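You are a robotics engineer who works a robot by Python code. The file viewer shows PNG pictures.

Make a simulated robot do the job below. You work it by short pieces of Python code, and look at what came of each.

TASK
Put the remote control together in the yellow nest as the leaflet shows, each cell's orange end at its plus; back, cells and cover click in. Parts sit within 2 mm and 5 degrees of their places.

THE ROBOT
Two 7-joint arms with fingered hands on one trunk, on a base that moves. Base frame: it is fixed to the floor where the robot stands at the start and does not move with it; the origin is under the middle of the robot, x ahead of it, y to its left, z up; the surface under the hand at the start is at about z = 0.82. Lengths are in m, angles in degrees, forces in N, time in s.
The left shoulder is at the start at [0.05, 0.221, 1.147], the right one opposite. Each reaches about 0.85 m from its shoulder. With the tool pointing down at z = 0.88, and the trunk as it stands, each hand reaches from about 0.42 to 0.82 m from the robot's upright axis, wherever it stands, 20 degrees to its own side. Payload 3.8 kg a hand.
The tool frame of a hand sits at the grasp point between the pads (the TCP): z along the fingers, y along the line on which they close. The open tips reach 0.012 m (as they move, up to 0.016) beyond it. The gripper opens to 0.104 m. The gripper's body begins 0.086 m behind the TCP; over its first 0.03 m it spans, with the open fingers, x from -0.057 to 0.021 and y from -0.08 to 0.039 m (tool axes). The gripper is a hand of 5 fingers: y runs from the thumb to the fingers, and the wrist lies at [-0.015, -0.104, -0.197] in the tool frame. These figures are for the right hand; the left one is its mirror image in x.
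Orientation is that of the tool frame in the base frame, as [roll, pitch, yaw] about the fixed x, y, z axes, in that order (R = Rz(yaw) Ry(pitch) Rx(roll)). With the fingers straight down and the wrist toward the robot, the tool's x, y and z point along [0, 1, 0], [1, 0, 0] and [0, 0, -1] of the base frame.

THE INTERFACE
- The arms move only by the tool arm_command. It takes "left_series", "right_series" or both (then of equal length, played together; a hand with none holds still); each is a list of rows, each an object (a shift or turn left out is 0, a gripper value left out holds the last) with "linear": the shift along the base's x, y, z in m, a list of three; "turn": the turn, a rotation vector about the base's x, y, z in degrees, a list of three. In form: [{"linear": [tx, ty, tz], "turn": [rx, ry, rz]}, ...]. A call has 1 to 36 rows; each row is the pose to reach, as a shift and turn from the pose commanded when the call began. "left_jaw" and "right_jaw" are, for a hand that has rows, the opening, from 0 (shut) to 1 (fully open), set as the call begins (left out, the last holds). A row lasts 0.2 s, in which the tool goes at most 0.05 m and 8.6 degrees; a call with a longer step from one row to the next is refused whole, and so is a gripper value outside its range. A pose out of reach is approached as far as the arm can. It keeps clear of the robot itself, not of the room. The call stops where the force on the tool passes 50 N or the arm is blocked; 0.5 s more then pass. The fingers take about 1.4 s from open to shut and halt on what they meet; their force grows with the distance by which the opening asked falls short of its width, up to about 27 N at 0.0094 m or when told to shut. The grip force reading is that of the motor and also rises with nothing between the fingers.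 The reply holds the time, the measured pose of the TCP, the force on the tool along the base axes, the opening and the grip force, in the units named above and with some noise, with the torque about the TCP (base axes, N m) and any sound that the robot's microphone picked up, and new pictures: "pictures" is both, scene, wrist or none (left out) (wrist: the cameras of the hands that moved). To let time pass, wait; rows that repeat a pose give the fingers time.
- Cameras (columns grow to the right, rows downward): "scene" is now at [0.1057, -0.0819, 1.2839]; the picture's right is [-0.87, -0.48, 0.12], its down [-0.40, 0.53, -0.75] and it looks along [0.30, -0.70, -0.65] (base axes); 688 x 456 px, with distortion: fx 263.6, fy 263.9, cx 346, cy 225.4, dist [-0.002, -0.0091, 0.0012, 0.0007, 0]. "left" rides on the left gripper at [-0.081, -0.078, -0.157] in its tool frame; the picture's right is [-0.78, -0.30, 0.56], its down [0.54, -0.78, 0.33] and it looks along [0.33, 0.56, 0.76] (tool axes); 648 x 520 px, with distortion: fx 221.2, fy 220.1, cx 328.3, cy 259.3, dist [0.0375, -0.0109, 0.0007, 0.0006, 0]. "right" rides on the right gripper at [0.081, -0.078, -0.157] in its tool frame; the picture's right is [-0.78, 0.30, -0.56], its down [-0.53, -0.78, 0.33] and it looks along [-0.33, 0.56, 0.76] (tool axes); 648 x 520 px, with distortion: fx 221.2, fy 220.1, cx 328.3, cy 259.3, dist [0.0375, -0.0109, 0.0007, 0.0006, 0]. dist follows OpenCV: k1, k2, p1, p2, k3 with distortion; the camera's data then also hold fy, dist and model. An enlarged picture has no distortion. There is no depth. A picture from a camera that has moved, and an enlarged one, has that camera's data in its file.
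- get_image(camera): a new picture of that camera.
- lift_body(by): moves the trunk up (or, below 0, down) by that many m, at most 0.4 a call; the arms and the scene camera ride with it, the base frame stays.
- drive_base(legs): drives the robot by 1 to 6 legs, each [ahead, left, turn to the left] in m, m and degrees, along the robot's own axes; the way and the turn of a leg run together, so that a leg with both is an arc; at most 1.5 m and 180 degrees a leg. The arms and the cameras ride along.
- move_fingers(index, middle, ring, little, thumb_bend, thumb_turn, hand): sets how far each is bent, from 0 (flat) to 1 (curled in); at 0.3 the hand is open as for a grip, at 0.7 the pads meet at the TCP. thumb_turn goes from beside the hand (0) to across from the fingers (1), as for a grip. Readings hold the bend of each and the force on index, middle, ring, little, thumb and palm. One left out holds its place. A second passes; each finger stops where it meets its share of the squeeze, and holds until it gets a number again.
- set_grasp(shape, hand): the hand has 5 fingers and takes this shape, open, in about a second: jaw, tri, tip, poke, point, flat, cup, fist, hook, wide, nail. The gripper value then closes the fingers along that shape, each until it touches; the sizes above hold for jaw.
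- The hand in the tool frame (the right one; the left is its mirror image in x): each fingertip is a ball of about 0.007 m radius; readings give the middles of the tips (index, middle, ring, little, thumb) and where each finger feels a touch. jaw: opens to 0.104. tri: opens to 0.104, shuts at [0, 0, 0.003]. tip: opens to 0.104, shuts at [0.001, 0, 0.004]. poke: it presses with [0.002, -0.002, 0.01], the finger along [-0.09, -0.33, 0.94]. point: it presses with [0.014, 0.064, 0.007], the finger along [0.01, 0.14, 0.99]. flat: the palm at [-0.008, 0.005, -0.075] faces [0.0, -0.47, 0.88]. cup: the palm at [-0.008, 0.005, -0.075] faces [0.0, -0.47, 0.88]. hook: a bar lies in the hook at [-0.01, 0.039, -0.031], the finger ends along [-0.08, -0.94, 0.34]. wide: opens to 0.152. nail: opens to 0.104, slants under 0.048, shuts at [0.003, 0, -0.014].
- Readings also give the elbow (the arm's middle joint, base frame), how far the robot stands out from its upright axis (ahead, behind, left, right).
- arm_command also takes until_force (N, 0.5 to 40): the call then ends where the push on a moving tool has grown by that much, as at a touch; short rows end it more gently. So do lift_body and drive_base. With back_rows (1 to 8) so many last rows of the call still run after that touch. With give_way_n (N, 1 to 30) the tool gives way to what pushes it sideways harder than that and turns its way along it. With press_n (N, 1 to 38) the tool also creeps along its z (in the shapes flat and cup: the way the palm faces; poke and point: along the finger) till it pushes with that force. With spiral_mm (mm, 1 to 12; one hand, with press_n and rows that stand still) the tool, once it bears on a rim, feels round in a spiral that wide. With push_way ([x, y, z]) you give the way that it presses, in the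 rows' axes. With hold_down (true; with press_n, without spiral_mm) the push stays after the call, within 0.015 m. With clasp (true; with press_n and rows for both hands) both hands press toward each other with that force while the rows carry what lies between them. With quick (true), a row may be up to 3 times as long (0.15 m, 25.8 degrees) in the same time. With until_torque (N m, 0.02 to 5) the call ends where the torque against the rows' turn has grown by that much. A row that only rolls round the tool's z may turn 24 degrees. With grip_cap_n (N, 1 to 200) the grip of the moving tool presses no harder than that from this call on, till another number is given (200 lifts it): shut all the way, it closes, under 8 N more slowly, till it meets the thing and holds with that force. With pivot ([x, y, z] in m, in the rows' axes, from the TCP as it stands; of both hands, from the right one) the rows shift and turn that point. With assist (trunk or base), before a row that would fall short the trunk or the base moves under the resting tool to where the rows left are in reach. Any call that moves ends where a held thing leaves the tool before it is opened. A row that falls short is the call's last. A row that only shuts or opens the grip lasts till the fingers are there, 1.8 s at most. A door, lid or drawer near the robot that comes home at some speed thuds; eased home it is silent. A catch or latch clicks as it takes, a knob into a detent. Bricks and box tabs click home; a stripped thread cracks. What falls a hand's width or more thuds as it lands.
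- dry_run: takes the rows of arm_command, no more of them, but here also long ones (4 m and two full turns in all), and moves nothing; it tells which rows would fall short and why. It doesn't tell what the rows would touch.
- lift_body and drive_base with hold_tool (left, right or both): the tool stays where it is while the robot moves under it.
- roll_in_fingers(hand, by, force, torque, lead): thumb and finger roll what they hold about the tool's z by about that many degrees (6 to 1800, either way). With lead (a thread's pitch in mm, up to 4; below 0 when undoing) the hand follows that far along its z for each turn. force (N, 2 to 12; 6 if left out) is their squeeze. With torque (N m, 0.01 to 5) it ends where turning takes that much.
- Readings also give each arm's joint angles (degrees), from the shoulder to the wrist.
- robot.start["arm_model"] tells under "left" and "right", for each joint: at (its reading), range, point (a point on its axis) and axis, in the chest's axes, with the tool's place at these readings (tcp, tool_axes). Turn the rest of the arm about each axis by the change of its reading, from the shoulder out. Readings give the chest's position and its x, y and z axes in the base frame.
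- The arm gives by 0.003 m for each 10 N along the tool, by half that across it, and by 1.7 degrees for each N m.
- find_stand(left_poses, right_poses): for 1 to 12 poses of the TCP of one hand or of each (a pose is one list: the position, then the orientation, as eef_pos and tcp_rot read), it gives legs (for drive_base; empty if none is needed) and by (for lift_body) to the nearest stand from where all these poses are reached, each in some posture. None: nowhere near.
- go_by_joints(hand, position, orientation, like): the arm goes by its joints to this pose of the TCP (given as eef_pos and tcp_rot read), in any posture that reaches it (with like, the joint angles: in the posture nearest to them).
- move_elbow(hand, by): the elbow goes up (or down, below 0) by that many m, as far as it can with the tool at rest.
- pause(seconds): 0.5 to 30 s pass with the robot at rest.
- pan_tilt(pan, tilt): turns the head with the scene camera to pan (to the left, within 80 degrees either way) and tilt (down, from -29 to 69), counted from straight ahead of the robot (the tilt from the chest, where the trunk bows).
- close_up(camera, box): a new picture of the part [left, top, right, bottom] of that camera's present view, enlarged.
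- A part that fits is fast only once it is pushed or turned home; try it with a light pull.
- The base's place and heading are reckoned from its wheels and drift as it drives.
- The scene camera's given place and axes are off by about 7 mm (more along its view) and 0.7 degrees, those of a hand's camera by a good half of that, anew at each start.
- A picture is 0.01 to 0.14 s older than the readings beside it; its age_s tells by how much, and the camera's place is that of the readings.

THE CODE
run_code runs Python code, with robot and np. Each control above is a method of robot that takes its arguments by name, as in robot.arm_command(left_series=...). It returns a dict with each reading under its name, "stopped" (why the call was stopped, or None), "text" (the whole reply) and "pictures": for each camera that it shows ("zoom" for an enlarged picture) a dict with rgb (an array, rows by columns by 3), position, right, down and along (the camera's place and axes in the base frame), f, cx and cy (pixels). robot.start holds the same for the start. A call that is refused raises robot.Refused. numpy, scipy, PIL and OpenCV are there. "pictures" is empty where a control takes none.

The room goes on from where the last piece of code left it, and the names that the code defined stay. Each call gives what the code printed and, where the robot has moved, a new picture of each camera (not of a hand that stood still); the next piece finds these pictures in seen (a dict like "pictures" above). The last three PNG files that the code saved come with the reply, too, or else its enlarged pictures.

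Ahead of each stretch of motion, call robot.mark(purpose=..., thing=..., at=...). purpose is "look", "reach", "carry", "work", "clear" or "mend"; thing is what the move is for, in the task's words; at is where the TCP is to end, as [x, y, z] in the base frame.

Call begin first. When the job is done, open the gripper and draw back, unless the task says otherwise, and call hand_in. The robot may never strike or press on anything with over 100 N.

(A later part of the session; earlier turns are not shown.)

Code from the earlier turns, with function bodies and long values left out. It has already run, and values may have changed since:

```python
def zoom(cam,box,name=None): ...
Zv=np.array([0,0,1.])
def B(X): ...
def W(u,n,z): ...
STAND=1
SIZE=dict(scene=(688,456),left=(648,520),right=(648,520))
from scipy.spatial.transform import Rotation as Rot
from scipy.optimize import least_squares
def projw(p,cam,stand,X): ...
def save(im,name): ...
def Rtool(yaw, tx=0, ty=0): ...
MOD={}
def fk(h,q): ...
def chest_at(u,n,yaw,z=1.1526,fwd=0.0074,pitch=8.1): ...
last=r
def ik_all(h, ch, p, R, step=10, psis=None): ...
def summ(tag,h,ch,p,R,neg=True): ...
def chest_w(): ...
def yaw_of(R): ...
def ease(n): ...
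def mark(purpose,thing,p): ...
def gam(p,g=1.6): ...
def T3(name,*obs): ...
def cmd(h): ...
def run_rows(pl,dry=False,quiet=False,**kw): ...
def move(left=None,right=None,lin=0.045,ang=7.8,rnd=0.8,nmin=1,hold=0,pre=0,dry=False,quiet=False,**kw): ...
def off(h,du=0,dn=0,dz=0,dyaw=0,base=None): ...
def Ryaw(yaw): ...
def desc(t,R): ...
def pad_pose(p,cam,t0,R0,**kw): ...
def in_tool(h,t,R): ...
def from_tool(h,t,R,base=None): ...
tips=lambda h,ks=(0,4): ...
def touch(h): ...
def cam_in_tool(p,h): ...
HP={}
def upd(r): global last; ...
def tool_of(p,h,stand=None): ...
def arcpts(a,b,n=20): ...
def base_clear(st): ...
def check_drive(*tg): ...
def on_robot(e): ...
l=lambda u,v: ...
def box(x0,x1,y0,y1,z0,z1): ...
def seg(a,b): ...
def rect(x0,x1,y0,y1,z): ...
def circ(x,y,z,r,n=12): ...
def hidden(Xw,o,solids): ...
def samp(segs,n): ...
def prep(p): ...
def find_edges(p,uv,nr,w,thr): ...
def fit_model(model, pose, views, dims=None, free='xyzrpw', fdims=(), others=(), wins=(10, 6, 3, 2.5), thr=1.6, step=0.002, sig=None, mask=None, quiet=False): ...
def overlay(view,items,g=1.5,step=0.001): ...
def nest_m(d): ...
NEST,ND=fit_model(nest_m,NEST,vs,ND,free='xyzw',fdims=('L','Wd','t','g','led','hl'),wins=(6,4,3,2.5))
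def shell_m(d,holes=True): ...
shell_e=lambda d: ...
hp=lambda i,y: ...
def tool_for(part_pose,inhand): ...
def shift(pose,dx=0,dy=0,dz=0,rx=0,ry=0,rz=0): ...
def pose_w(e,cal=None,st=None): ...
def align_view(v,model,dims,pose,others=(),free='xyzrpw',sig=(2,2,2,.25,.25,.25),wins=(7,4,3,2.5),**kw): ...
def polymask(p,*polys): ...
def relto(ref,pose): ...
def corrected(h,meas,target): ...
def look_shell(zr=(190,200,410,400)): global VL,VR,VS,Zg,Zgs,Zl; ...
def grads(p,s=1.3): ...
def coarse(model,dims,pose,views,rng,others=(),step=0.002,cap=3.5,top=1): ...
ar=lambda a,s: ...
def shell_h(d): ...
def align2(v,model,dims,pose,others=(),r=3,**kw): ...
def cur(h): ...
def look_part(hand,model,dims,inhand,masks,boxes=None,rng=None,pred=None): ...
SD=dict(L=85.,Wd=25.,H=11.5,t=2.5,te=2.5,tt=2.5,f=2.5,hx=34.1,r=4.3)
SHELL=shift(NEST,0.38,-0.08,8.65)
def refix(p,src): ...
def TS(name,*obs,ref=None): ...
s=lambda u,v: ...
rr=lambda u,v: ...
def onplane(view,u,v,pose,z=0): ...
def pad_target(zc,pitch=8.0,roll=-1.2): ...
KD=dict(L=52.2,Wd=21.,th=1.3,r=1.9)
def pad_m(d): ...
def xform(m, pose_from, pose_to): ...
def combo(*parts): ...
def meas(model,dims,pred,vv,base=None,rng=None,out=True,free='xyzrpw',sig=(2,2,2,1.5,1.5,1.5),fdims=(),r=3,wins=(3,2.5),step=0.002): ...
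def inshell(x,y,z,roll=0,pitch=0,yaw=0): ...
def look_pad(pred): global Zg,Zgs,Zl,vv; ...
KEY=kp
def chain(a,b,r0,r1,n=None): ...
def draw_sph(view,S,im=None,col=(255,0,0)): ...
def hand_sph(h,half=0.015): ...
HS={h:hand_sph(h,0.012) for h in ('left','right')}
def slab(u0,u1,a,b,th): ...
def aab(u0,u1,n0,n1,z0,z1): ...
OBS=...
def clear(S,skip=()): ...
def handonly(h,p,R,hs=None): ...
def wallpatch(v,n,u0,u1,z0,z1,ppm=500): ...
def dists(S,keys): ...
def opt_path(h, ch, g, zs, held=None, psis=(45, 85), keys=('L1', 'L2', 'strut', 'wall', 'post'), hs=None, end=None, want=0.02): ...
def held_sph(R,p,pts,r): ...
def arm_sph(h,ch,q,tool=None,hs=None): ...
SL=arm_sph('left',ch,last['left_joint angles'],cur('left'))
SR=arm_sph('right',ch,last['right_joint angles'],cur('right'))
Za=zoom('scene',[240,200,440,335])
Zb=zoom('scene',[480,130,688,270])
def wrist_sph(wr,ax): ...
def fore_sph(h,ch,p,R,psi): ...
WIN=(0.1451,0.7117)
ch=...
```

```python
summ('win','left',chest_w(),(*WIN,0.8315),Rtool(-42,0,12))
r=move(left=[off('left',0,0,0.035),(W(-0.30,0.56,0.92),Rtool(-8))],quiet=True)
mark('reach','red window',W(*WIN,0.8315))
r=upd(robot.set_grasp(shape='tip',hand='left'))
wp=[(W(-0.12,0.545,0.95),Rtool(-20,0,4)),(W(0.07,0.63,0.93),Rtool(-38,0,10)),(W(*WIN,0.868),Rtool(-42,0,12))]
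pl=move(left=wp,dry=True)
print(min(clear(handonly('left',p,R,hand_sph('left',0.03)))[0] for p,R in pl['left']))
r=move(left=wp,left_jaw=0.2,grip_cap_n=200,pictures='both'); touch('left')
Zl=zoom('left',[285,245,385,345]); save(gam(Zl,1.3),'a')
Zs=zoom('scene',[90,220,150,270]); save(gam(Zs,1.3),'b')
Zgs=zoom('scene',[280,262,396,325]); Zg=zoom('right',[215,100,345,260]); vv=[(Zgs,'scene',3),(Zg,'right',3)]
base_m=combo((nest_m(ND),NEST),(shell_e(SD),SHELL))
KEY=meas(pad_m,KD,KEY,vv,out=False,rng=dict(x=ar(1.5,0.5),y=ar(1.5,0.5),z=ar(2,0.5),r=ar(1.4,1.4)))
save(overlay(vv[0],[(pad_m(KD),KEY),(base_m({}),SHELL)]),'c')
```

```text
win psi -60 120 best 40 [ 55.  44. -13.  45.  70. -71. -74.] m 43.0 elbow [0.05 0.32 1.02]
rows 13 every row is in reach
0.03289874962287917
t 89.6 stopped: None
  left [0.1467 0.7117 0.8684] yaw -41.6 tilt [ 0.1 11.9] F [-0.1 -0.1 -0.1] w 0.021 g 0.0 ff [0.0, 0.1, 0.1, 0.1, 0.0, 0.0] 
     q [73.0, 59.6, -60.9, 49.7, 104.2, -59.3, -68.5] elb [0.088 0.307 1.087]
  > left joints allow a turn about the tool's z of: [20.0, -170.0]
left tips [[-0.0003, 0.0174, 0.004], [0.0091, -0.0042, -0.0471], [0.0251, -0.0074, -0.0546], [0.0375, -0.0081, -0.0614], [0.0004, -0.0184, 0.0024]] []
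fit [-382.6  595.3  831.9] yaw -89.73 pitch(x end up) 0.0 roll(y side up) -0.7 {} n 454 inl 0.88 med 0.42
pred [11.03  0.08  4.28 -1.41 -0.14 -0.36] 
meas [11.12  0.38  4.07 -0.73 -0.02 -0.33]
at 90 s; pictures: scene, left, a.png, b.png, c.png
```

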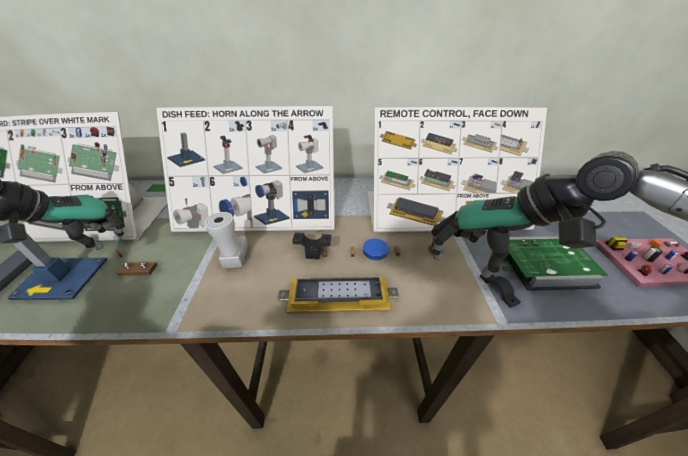

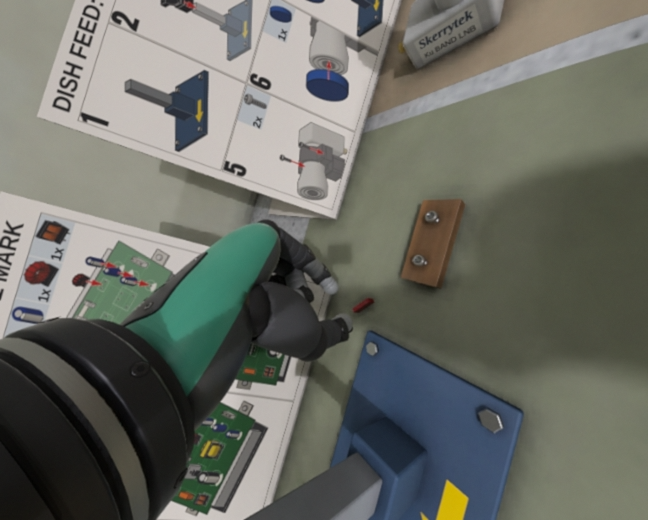

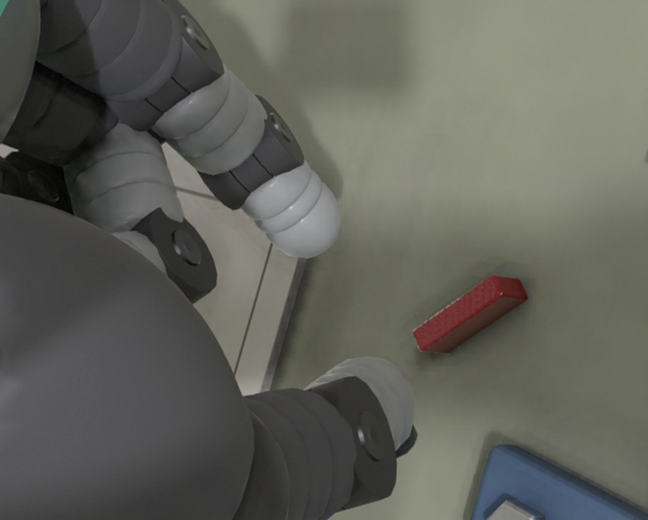

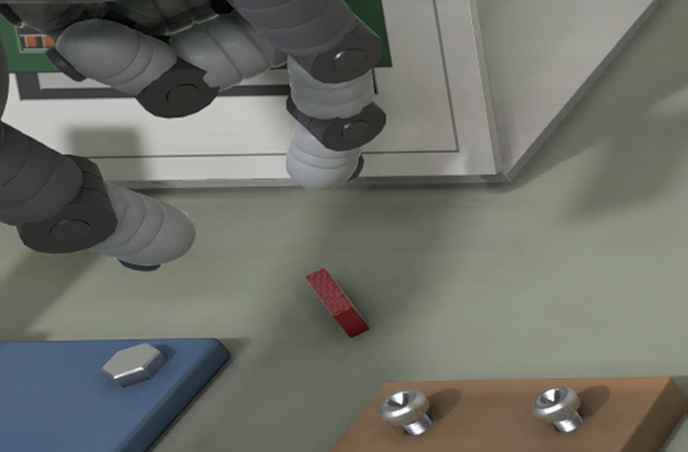

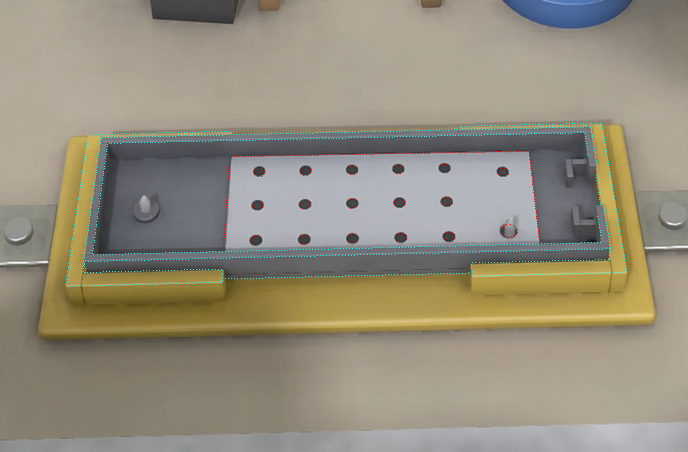

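```python
WD=dict(L=10.85,T=2.1,H=8.)
def boxedges(x0,x1,y0,y1,z0,z1): return rect(x0,x1,y0,y1,z0)+rect(x0,x1,y0,y1,z1)+[seg((x,y,z0),(x,y,z1)) for x in (x0,x1) for y in (y0,y1)]
def win_m(d): a=(-d['T'],d['T'],-d['L'],d['L'],0,d['H']); return boxedges(*a),[box(*a)]
Zl6=zoom('left',[338,283,392,326]); Zs6=zoom('scene',[100,240,140,267])
wp_=(W(*WIN,0.820),Ryaw(-42))
for v in [(Zl6,'left',3),(Zs6,'scene',3)]:
    c=coarse(win_m,WD,wp_,[v],dict(x=ar(3,0.3),y=ar(3,0.3),w=ar(3,1.5)),step=0.0007)
    ps,d=fit_model(win_m,c,[v],WD,free='xyw',fdims=('L','T','H'),wins=(5,3,2.5),step=0.0007)
    save(overlay(v,[(win_m(d),ps)],1.5,0.0005),'a' if v[1]=='left' else 'b')
    if v[1]=='left': WL,WD2=ps,d
pt,Rt=tool_of(Zl,'left'); print('in tool (camera based)',Rt.T@(WL[0]-pt)*1000,B(pt))
print(projw(Zl,'left',3,[pt+Rt@np.array(last['left_fingertips'][k]) for k in (0,4)]))
```

```text
fit [146.7 714.8 820. ] yaw -41.38 pitch(x end up) 0.0 roll(y side up) 0.0 {'L': np.float64(10.59), 'T': np.float64(2.22), 'H': np.float64(7.95)} n 140 inl 0.86 med 0.25
fit [144.7 711.4 820. ] yaw -41.51 pitch(x end up) 0.0 roll(y side up) 0.0 {'L': np.float64(11.02), 'T': np.float64(2.15), 'H': np.float64(8.07)} n 156 inl 0.89 med 0.39
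in tool (camera based) [-7.8026  1.7808 48.4028] [0.146  0.7119 0.869 ]
[[299.794  212.0908]
 [359.6698 405.7743]]
at 90 s; pictures: a.png, b.png
```

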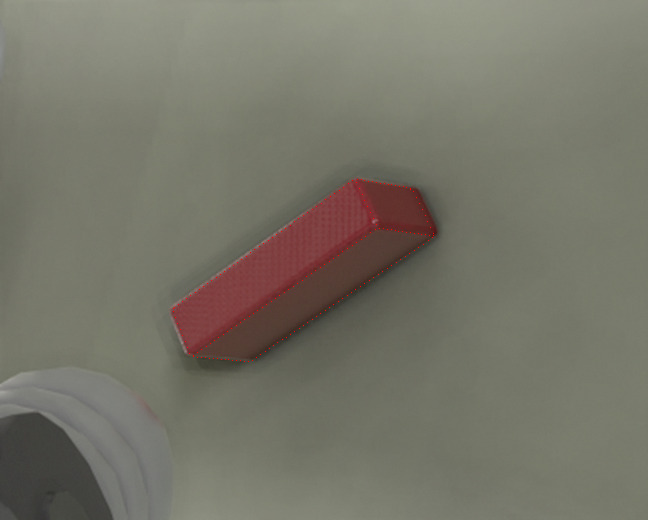

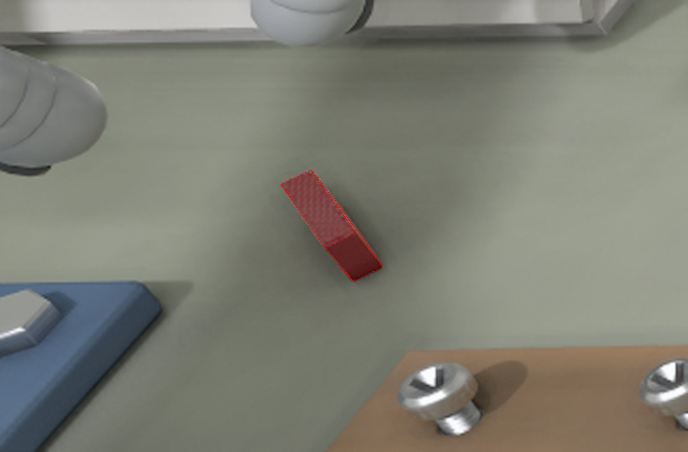

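```python
def circfit(p,c,r,a0,a1,w=5):
    # fit a circle to the outline between image angles a0..a1 (deg, 0=right, 90=down)
    c=np.array(c,float)
    for w_ in (w,3,2.5):
        an=np.radians(np.linspace(a0,a1,40)); nr=np.c_[np.cos(an),np.sin(an)]; uv=c+r*nr; d,ok=find_edges(p,uv,nr,w_,0.8); q=(uv+d[:,None]*nr)[ok]
        o=least_squares(lambda x:np.linalg.norm(q-x[:2],axis=1)-x[2],np.r_[c,r],loss='cauchy',f_scale=0.7); c,r=o.x[:2],o.x[2]
    return c,r
ci=circfit(Zl,(305,222),36,-30,150); ct=circfit(Zl,(372,399),42,-130,10); si=circfit(Zs,(321,153),35,50,200); stt=circfit(Zs,(160,233),35,-70,50)
print(ci,ct,si,stt)
I_=T3('index',(Zl,'left',3,*ci[0]),(Zs,'scene',3,*si[0])); T_=T3('thumb',(Zl,'left',3,*ct[0]),(Zs,'scene',3,*stt[0]))
wl=projw(Zl6,'left',3,WL[0]+0.008*Zv)[0]; ws=projw(Zs6,'scene',3,ps[0]+0.008*Zv)[0]
W_=T3('window top',(Zl6,'left',3,*wl),(Zs6,'scene',3,*ws))
print('readings',B(np.array(tips('left')))*1000,'cmd',B(cmd('left')[0]))
print('window - tips middle',(W_-(I_+T_)/2)*1000)
```

```text
(array([302.5916, 221.3074]), np.float64(36.624190093069856)) (array([365.506 , 404.1421]), np.float64(48.73717400982471)) (array([314.7085, 158.6706]), np.float64(29.484268129890935)) (array([168.0317, 231.8723]), np.float64(26.807612324808375))
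index [136.2 723.8 864.1] [0.7, 0.7]
thumb [160.3 702.4 859.9] [0.8, 0.8]
window top [147.1 714.5 826.5] [1.2, 1.2]
readings [[135.5921 725.1052 864.4247]
 [159.6197 698.5686 866.2064]] cmd [0.1451 0.7117 0.868 ]
window - tips middle [ -1.1952   1.3651 -35.5351]
at 90 s; pictures: none, as the robot has not moved
```

```python
a=off('left',-0.001,0.0034,-0.032,0.4)
r=move(left=[a],lin=0.014,left_jaw=0.14,quiet=True)
r=move(left=[off('left',0,0,-0.009)],lin=0.002,until_force=2,pictures='both'); touch('left')
Zl=zoom('left',[300,270,372,328]); save(gam(Zl,1.3),'a')
Zs=zoom('scene',[98,236,142,265]); save(gam(Zs,1.3),'b')
```

```text
t 92.0 stopped: stopped in row 4 (left hand): the force on the tool changed by as much as was asked; the commanded pose now lies on the row's line, as far along as the tool got
  left [0.1444 0.7149 0.8332] yaw -41.6 tilt [ 0.1 12. ] F [0.1 0.3 1.1] w 0.015 g 0.1 ff [1.0, 0.0, 0.0, 0.1, 0.1, 0.1] 
     q [70.0, 56.3, -59.9, 45.1, 104.9, -56.9, -72.2] elb [0.077 0.314 1.074]
  > left joints allow a turn about the tool's z of: [10.0, -30.0]
  > stopped in row 4 (left hand): the force on the tool changed by as much as was asked; the commanded pose now lies on the row's line, as far along as the tool got
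left tips [[0.0, 0.0146, 0.0031], [0.0091, -0.0042, -0.0471], [0.0251, -0.0074, -0.0546], [0.0358, -0.0086, -0.0621], [-0.0002, -0.0152, 0.0032]] ['left_touch: [[-0.0026, 0.0159, 0.0122], -, -, -, -]']
at 92 s; pictures: scene, left, a.png, b.png
```

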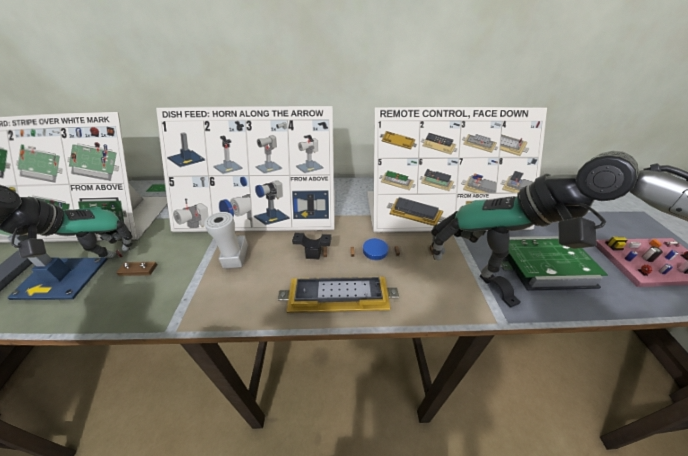

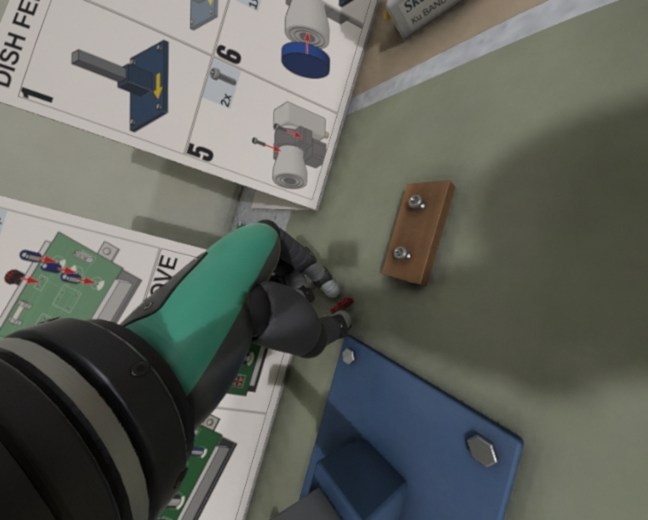

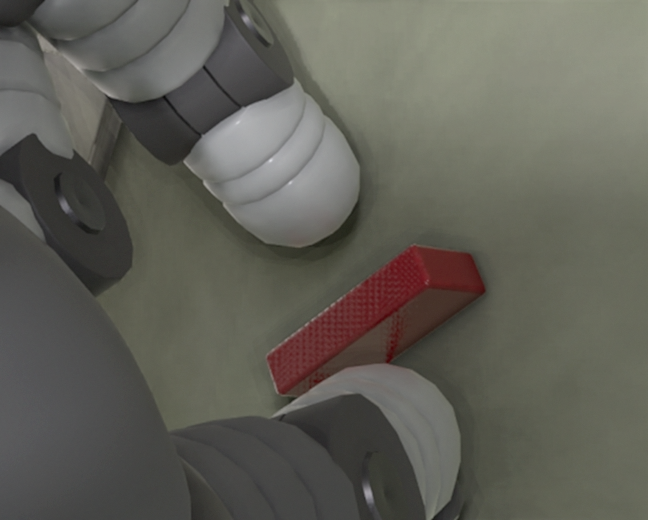

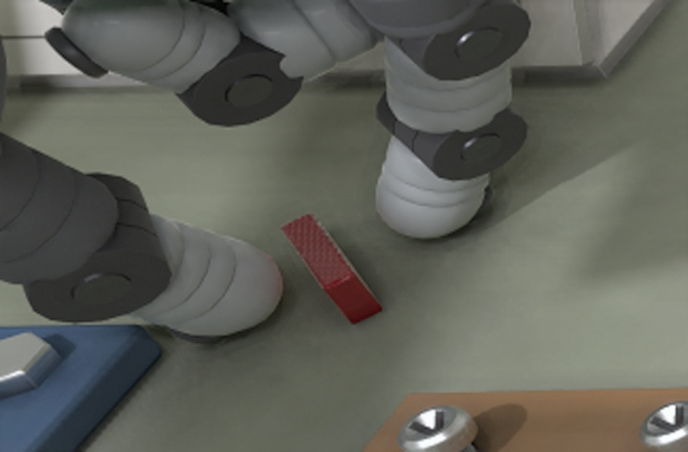

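```python
WD=dict(L=10.9,T=2.15,H=8.)
ci=circfit(Zl,(295,182),65,-40,150); si=circfit(Zs,(428,188),50,60,200); stt=circfit(Zs,(232,287),50,-80,70); print(ci,si,stt)
out=[]
for v,p0 in [((Zl,'left',3),WL),((Zs,'scene',3),ps)]:
    c=coarse(win_m,WD,p0,[v],dict(x=ar(3,0.25),y=ar(3,0.25)),step=0.0007); q,d=fit_model(win_m,c,[v],WD,free='xyw',wins=(4,3,2.5),step=0.0007); out.append(q)
Rw=out[0][1]
for nm,v,c,q,hh in [('index L',(Zl,'left',3),ci[0],out[0],9.4),('index S',(Zs,'scene',3),si[0],out[1],9.4),('thumb S',(Zs,'scene',3),stt[0],out[1],9.6)]:
    print(nm,onplane(v,*c,q,hh).round(1))
```

```text
(array([291.3995, 178.9421]), np.float64(67.76273066500897)) (array([419.6813, 193.3228]), np.float64(44.48555201238098)) (array([235.4391, 288.7077]), np.float64(46.96838157883653))
fit [146.9 713.5 820. ] yaw -41.42 pitch(x end up) 0.0 roll(y side up) 0.0 {} n 128 inl 0.80 med 0.38
fit [144.8 711.4 820. ] yaw -41.43 pitch(x end up) 0.0 roll(y side up) 0.0 {} n 156 inl 0.76 med 0.52
index L [15.4 -0.7  9.4]
index S [15.4  0.4  9.4]
thumb S [-11.3  -2.    9.6]
at 92 s; pictures: none, as the robot has not moved
```

```python
p,R=cmd('left'); a=(p-0.001*R[:,1]+0.0002*Zv,R)
r=run_rows({'left':[a]*5},left_jaw=0.012,grip_cap_n=3,pictures='both'); touch('left')
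Zl=zoom('left',[300,270,372,328]); save(gam(Zl,1.3),'a')
Zs=zoom('scene',[98,236,142,265]); save(gam(Zs,1.3),'b')
```

```text
t 93.4 stopped: None
  left [0.145  0.7144 0.8327] yaw -41.6 tilt [ 0.1 12. ] F [-0.4  0.3  2. ] w 0.0 g 3.0 ff [5.9, 0.0, 0.0, 0.0, 3.8, 0.0] 
     q [69.9, 56.4, -59.8, 45.1, 105.0, -57.0, -72.3] elb [0.077 0.314 1.074]
  > left joints allow a turn about the tool's z of: [10.0, -30.0]
left tips [[-0.0013, 0.0075, 0.0056], [0.0087, -0.0044, -0.051], [0.0252, -0.0071, -0.059], [0.0367, -0.0082, -0.0655], [-0.0001, -0.0077, 0.003]] ['left_touch: [[-0.0017, 0.0045, 0.0062], -, -, -, [-0.0005, -0.0021, 0.0038]]']
at 93 s; pictures: scene, left, a.png, b.png
```

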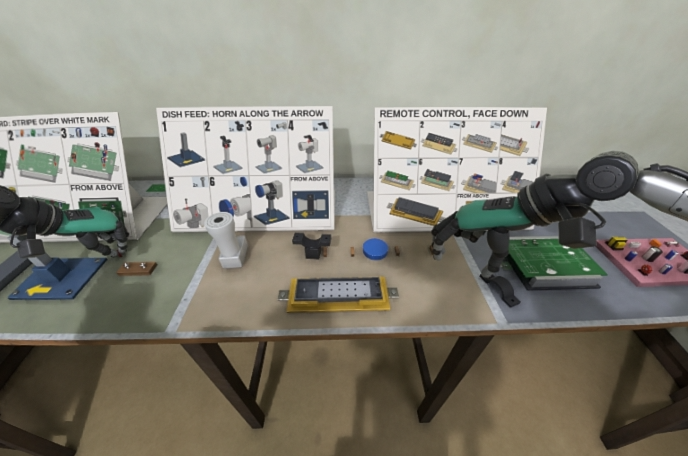

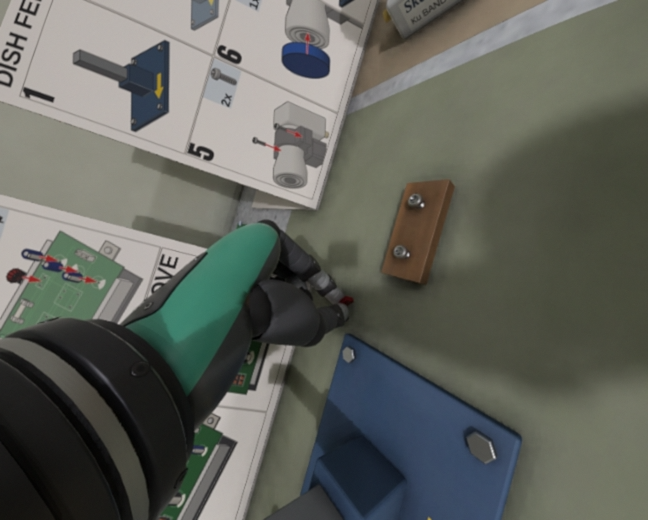

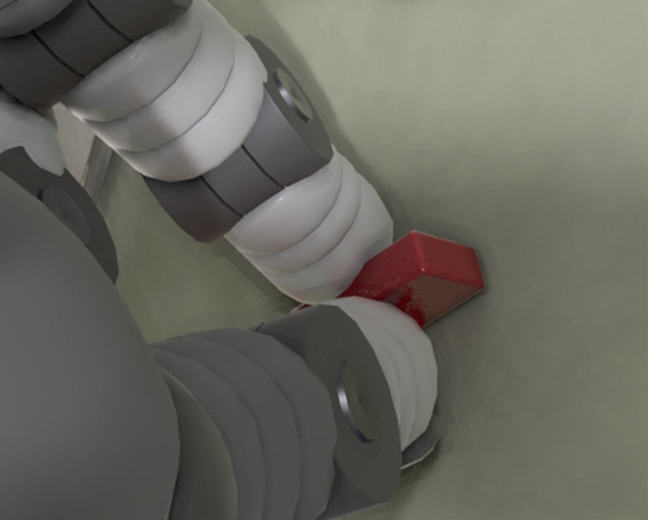

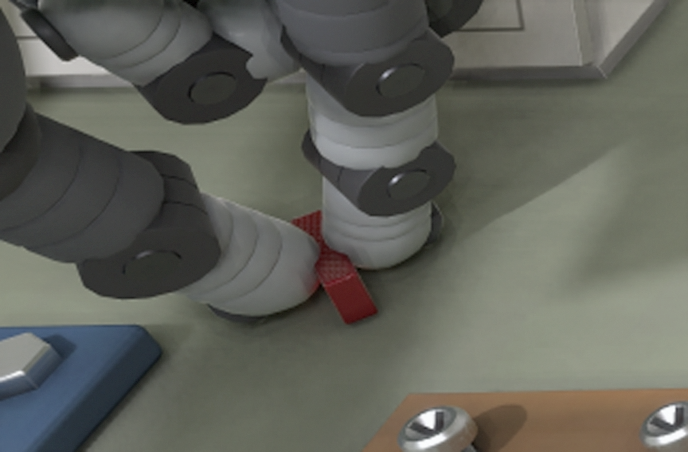

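```python
mark('carry','red window',W(-0.451,0.595,0.842))
r=move(left=[off('left',0,-0.001,0.014)],lin=0.005,pictures='both'); touch('left')
Zl=zoom('left',[300,270,372,328]); save(gam(Zl,1.3),'a')
Zs=zoom('scene',[96,232,140,261]); save(gam(Zs,1.3),'b')
```

```text
t 94.5 stopped: None
  left [0.1459 0.7115 0.8479] yaw -41.5 tilt [ 0.1 12. ] F [1.4 0.4 0. ] w 0.0 g 2.9 ff [3.9, 0.0, 0.1, 0.0, 3.9, 0.0] 
     q [70.6, 58.1, -59.6, 48.0, 104.1, -57.9, -70.2] elb [0.084 0.309 1.083]
  > left joints allow a turn about the tool's z of: [10.0, -160.0]
left tips [[-0.0013, 0.0075, 0.0056], [0.0087, -0.0035, -0.0523], [0.0246, -0.0064, -0.0608], [0.0355, -0.0075, -0.0669], [0.0001, -0.009, 0.004]] ['left_touch: [[-0.0004, 0.0018, 0.004], -, -, -, [0.0004, -0.0018, 0.0039]]']
at 95 s; pictures: scene, left, a.png, b.png
```

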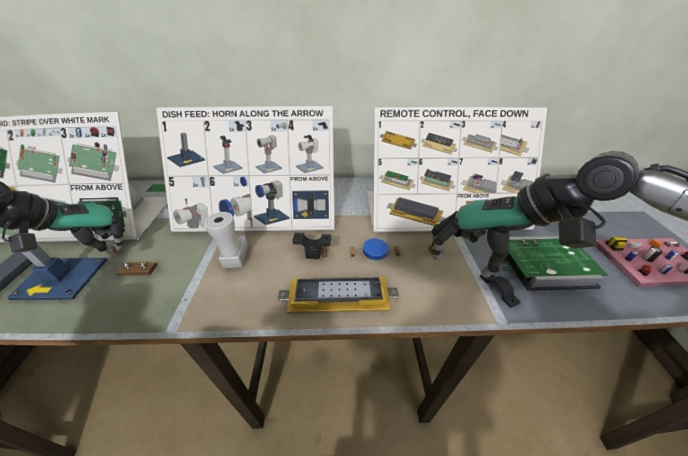

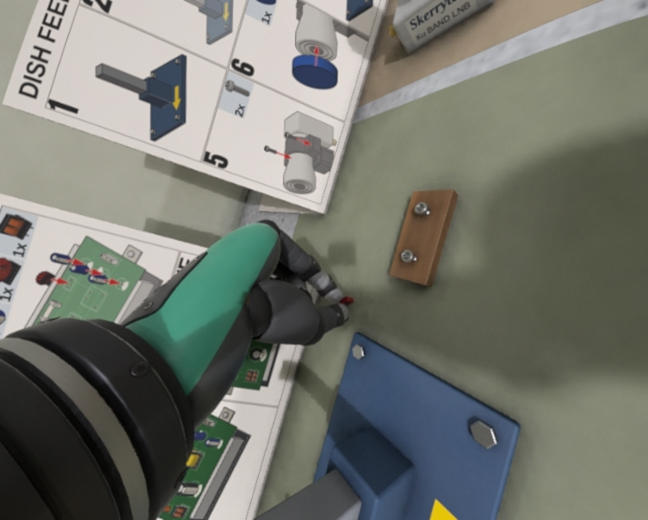

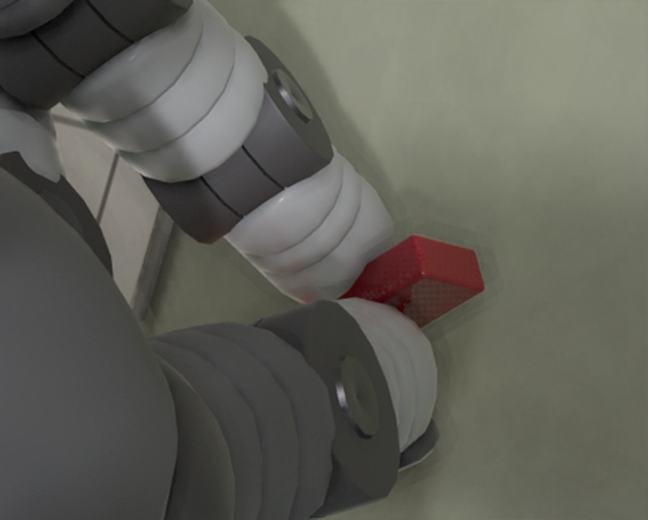

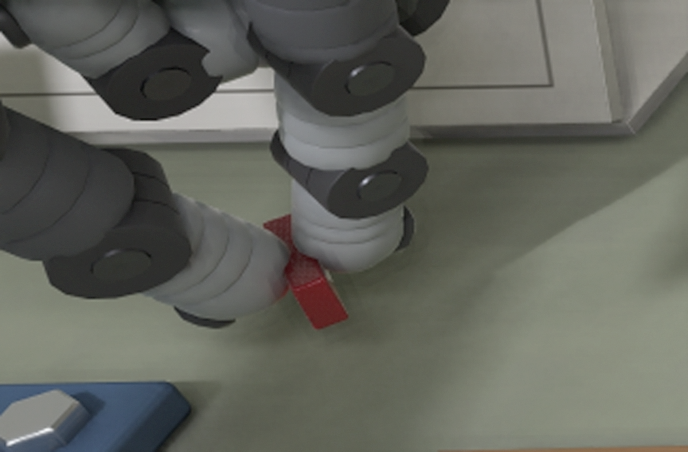

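```python
T_,L_,H_=WD['T']/1000,WD['L']/1000,WD['H']/1000
w0=(out[0][0]+W(0.001,-0.003,0.015),out[0][1])
def pnp_multi(obs,pose,sig=(3,3,3,8,8,8),freeoff=0):
    def f(x):
        t,R=shift(pose,*x[:6]); o=[]
        for k,(v,M,uv) in enumerate(obs): o.append((projw(*v,np.array(M)@R.T+t+(x[6:9]/1000 if k and freeoff else 0))-np.array(uv)).ravel())
        return np.r_[np.concatenate(o),x[:6]/sig,x[6:]/max(freeoff,1e-3)]
    o=least_squares(f,np.zeros(9)); print('rms',np.sqrt((o.fun[:-9]**2).mean()).round(2),o.x.round(1)); return shift(pose,*o.x[:6])
wp_=pnp_multi([((Zl,'left',3),[(-T_,-L_,H_),(T_,-L_,H_),(T_,-L_,0),(-T_,-L_,0)],[(422,274),(414,236),(475,251),(485,291)]),((Zs,'scene',3),[(-T_,-L_,0),(T_,-L_,0),(-T_,-L_,H_),(T_,-L_,H_),(-T_,L_,H_),(T_,L_,H_)],[(317,330),(348,317),(294,289),(324,277),(263,225),(292,215)])],w0,freeoff=3)
print(desc(*wp_)); pt,Rt=cur('left'); WT=(Rt.T@(wp_[0]-pt),Rt.T@wp_[1]); print(WT[0]*1000)
g1=tool_for(inshell(80,0,24),WT); print(B(g1[0]),yaw_of(g1[1]),Rot.from_matrix(Rtool(yaw_of(g1[1])).T@g1[1]).as_rotvec(degrees=True))
wp=[(W(0.11,0.66,0.90),Rtool(-45,0,12)),(W(-0.05,0.57,0.95),Rtool(-60,0,12)),(W(-0.24,0.555,0.95),Rtool(-78,0,12)),(g1[0]+W(0.02,0,0.035),g1[1]),g1]
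pl=move(left=wp,dry=True)
print([round(clear(handonly('left',p,R,hand_sph('left',0.004)))[0],3) for p,R in pl['left']])
SR=np.vstack(list(arm_sph('right',chest_w(),last['right_joint angles'],cur('right'),hand_sph('right',0.033)).values())); SLh=handonly('left',*g1)
print('hand to hand',(np.linalg.norm(SR[:,None,:3]-SLh[None,:,:3],axis=2)-SR[:,None,3]-SLh[None,:,3]).min())
```

```text
rms 1.37 [-0.3 -0.5  0.9 -2.1  6.8 -3.4 -2.5 -0.4 -1.7]
[147.7 709.9 835.9] yaw -44.94 pitch(x end up) -6.8 roll(y side up) -2.3
[-2.2088 -2.3854 11.7873]
[-0.4525  0.5951  0.864 ] -86.25283340375381 [-6.7957 13.8666 -0.8274]
rows 17 every row is in reach
[np.float64(0.053), np.float64(0.067), np.float64(0.093), np.float64(0.122), np.float64(0.093), np.float64(0.078), np.float64(0.069), np.float64(0.059), np.float64(0.061), np.float64(0.073), np.float64(0.09), np.float64(0.116), np.float64(0.149), np.float64(0.175), np.float64(0.18), np.float64(0.166), np.float64(0.159)]
hand to hand 0.06205012134607292
at 95 s; pictures: scene
```

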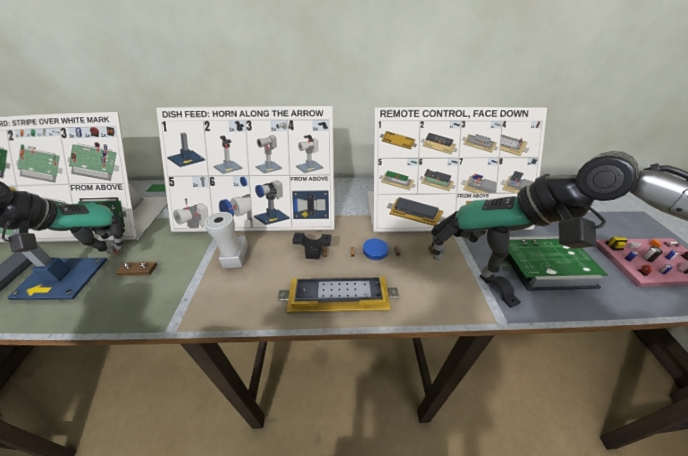

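```python
r=move(left=wp,lin=0.04,hold=1,pictures='both'); touch('left')
wp_=from_tool('left',*WT)
def zoom_at(cam,X,size):
    p=HP[cam] if cam!='scene' else robot.get_image(camera='scene')['pictures']['scene']
    c=projw(p,cam,STAND,X)[0]; w,h=SIZE[cam]; hw=size/2; hh=hw*h/w
    cx=np.clip(c[0],hw,w-hw); cy=np.clip(c[1],hh,h-hh); return zoom(cam,[cx-hw,cy-hh,cx+hw,cy+hh])
def shell_full(d):
    S,Bx=shell_m(d,False)
    for b in (1,-1):
        for bx in [(75.2,77.55,*sorted((b*6.1,b*13.4)),2.5,8.5),(77.55,82.5,*sorted((b*11.4,b*13.4)),2.5,8.5)]:
            S+=rect(*bx[:4],8.5); Bx.append(box(*bx))
        S+=[seg((82.5,b*7.8,11.5),(85,b*7.8,11.5)),seg((82.5,b*7.8,11.5),(82.5,b*12,11.5)),seg((82.5,b*7.8,2.5),(82.5,b*7.8,11.5)),seg((85,b*7.8,6.3),(85,b*7.8,11.5))]
    return S,Bx
base_m=combo((nest_m(ND),NEST),(shell_full(SD),SHELL),(pad_m(KD),KEY))
cen=inshell(72,0,12)[0]
vv=[(zoom_at('left',cen,110),'left',3),(zoom_at('scene',cen,70),'scene',3),(zoom_at('right',cen,90),'right',3)]
for v,nm in zip(vv,'abc'): save(overlay(v,[(win_m(WD),wp_),(base_m({}),SHELL)],1.5,0.0007),nm)
```

```text
t 98.7 stopped: None
  left [-0.4519  0.5964  0.8625] yaw -85.9 tilt [-6.8 14. ] F [ 0.3  0.1 -0.4] w 0.0 g 2.3 ff [4.0, 0.0, 0.0, 0.1, 4.0, 0.1] 
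     q [69.3, 27.0, -73.4, 99.1, 69.8, -50.5, -26.0] elb [-0.044  0.394  1.021]
  > left joints allow a turn about the tool's z of: [160.0, -140.0]
left tips [[-0.0013, 0.0075, 0.0056], [0.0087, -0.004, -0.053], [0.0246, -0.0064, -0.0608], [0.0355, -0.0075, -0.0669], [-0.0007, -0.0085, 0.0035]] ['left_touch: [[-0.001, 0.0024, 0.0046], -, -, -, [-0.0005, -0.0018, 0.0032]]']
at 99 s; pictures: scene, left, a.png, b.png, c.png
```

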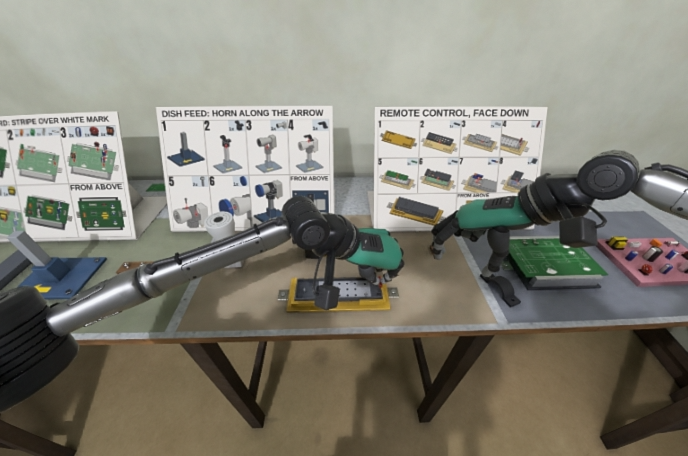

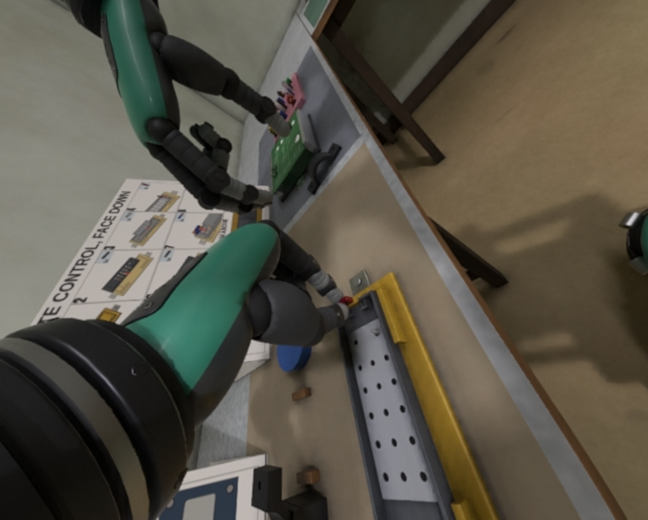

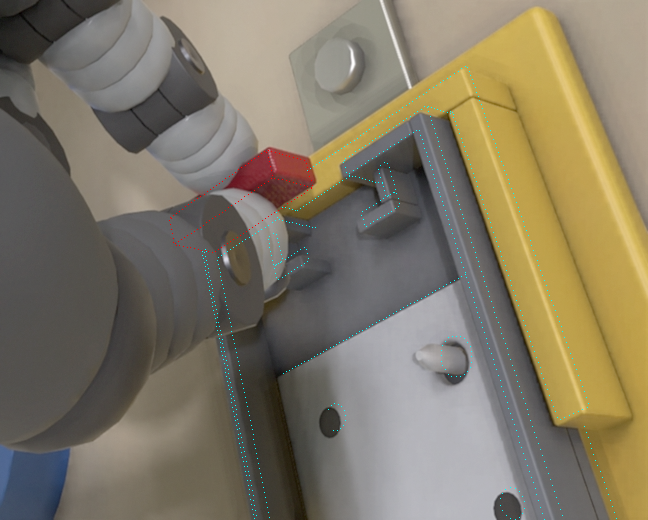

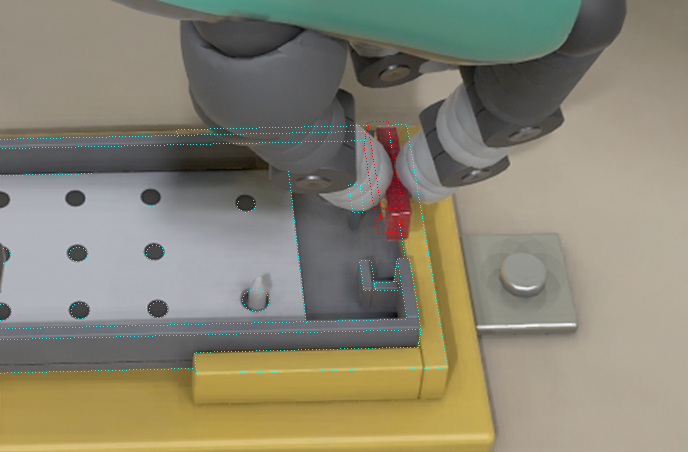

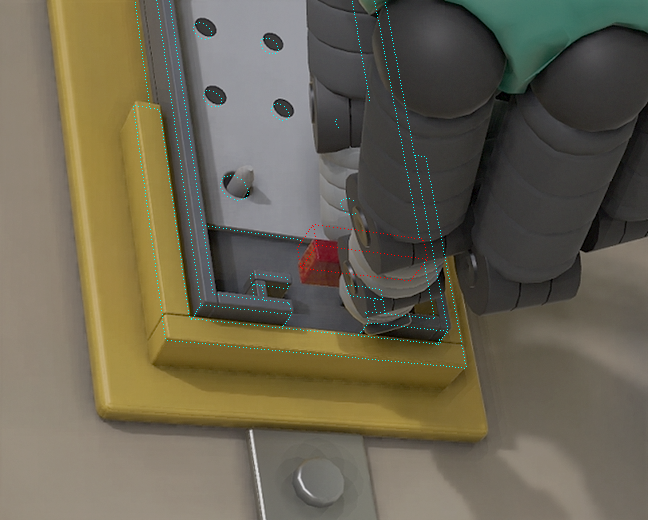

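```python
polymask(vv[0][0],[(0,0),(150,0),(260,140),(320,150),(320,195),(295,220),(290,300),(215,345),(60,460),(0,450)])
polymask(vv[1][0],[(170,0),(640,0),(580,140),(470,205),(415,210),(415,245),(330,215),(280,190),(180,90)])
polymask(vv[2][0],[(300,0),(648,0),(648,250),(580,320),(470,320),(420,340),(350,340),(335,290),(295,290),(295,235),(318,230)])
for v in vv: align2(v,base_m,{},SHELL,r=2.5,step=0.001)
c=wp_[0]+0.004*Zv
v6=[(refix(zoom_at(cam,c,sz),v[0]),cam,3) for v,(cam,sz) in zip(vv,[('left',50),('scene',30),('right',40)])]
for v,nm in zip(v6,'abc'): save(gam(v[0],1.6),nm)
```

```text
fit [-371.3  596.3  827.7] yaw -89.43 pitch(x end up) 0.0 roll(y side up) 0.4 {} n 437 inl 0.84 med 0.43
fit [-371.   592.6  831. ] yaw -89.83 pitch(x end up) 0.6 roll(y side up) -0.6 {} n 617 inl 0.80 med 0.29
fit [-370.2  595.7  827.4] yaw -89.18 pitch(x end up) -0.5 roll(y side up) -0.4 {} n 479 inl 0.85 med 0.35
at 99 s; pictures: a.png, b.png, c.png
```

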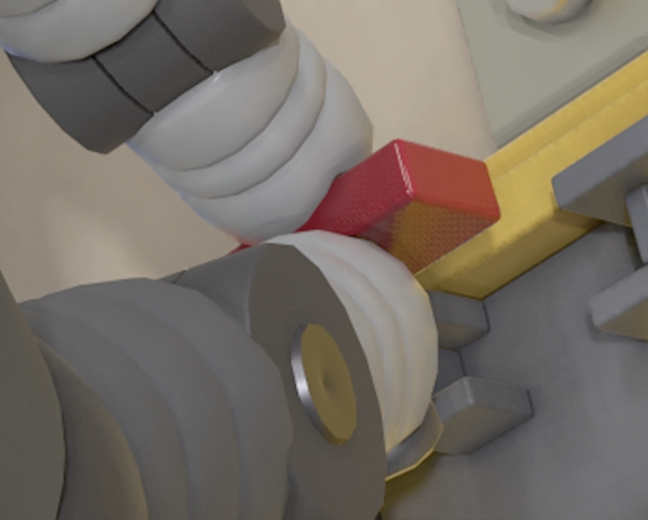

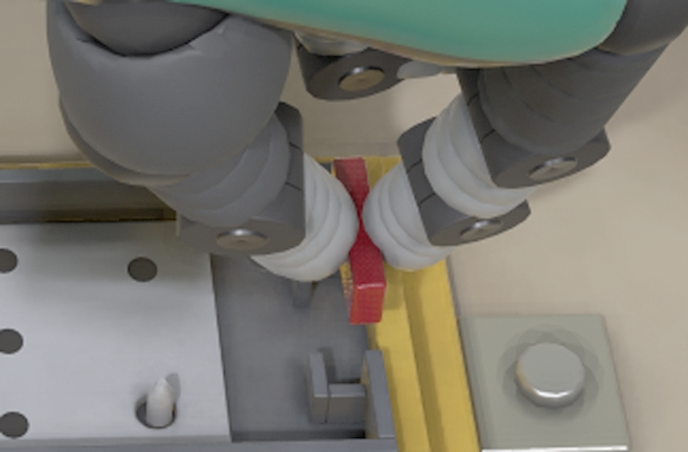

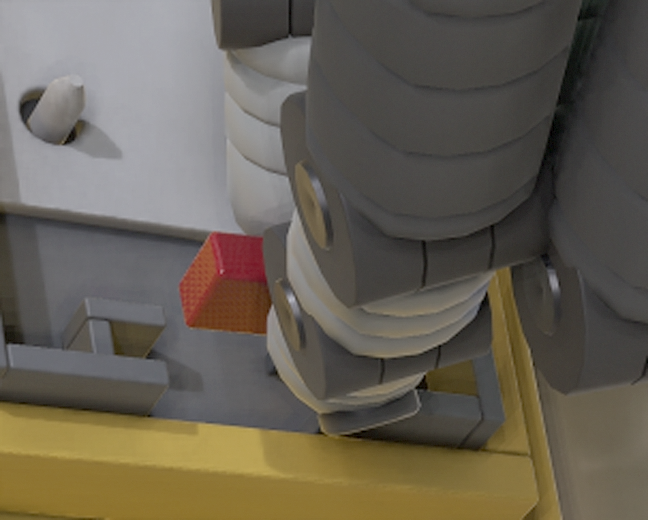

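```python
E=[(-T_,-L_,H_),(T_,-L_,H_),(T_,-L_,0),(-T_,-L_,0)]
wp_=pnp_multi([(v6[0],E,[(411,194),(397,139),(485,162),(501,219)]),(v6[1],E+[(-T_,L_,H_),(T_,L_,H_)],[(354,287),(386,285),(382,323),(351,324),(333,159),(364,158)]),(v6[2],E,[(211,232),(222,268),(189,326),(178,286)])],wp_)
print(relto(SHELL,wp_))
polymask(v6[0][0],[(0,0),(300,0),(378,140),(335,185),(310,228),(380,240),(440,300),(440,450),(0,520)])
polymask(v6[1][0],[(0,0),(330,100),(330,165),(358,200),(358,235),(338,275),(0,280)],[(688,0),(400,100),(362,205),(365,240),(390,272),(688,280)])
polymask(v6[2][0],[(260,0),(648,0),(648,520),(260,520)])
wp2,d=fit_model(win_m,wp_,v6,WD,fdims=('L','T','H'),wins=(4,3,2.5),step=0.0005,sig=(1,1,1,3,3,3,.3,.3,.3)); print(relto(SHELL,wp2))
for v,nm in zip(v6,'abc'): save(overlay(v,[(win_m(d),wp2),(base_m({}),SHELL)],1.6,0.0003),nm)
```

```text
rms 2.59 [ 2.1 -0.2 -2.4 -0.5 -1.5 -0.2  0.   0.   0. ]
[81.54  1.19 20.08 -0.37 -1.51  0.25]
fit [-452.8  596.6  847.8] yaw -88.68 pitch(x end up) 0.5 roll(y side up) 0.9 {'L': np.float64(10.52), 'T': np.float64(2.1), 'H': np.float64(8.64)} n 268 inl 0.78 med 0.46
[81.38  0.92 20.01  0.87 -0.51  0.72]
at 99 s; pictures: a.png, b.png, c.png
```

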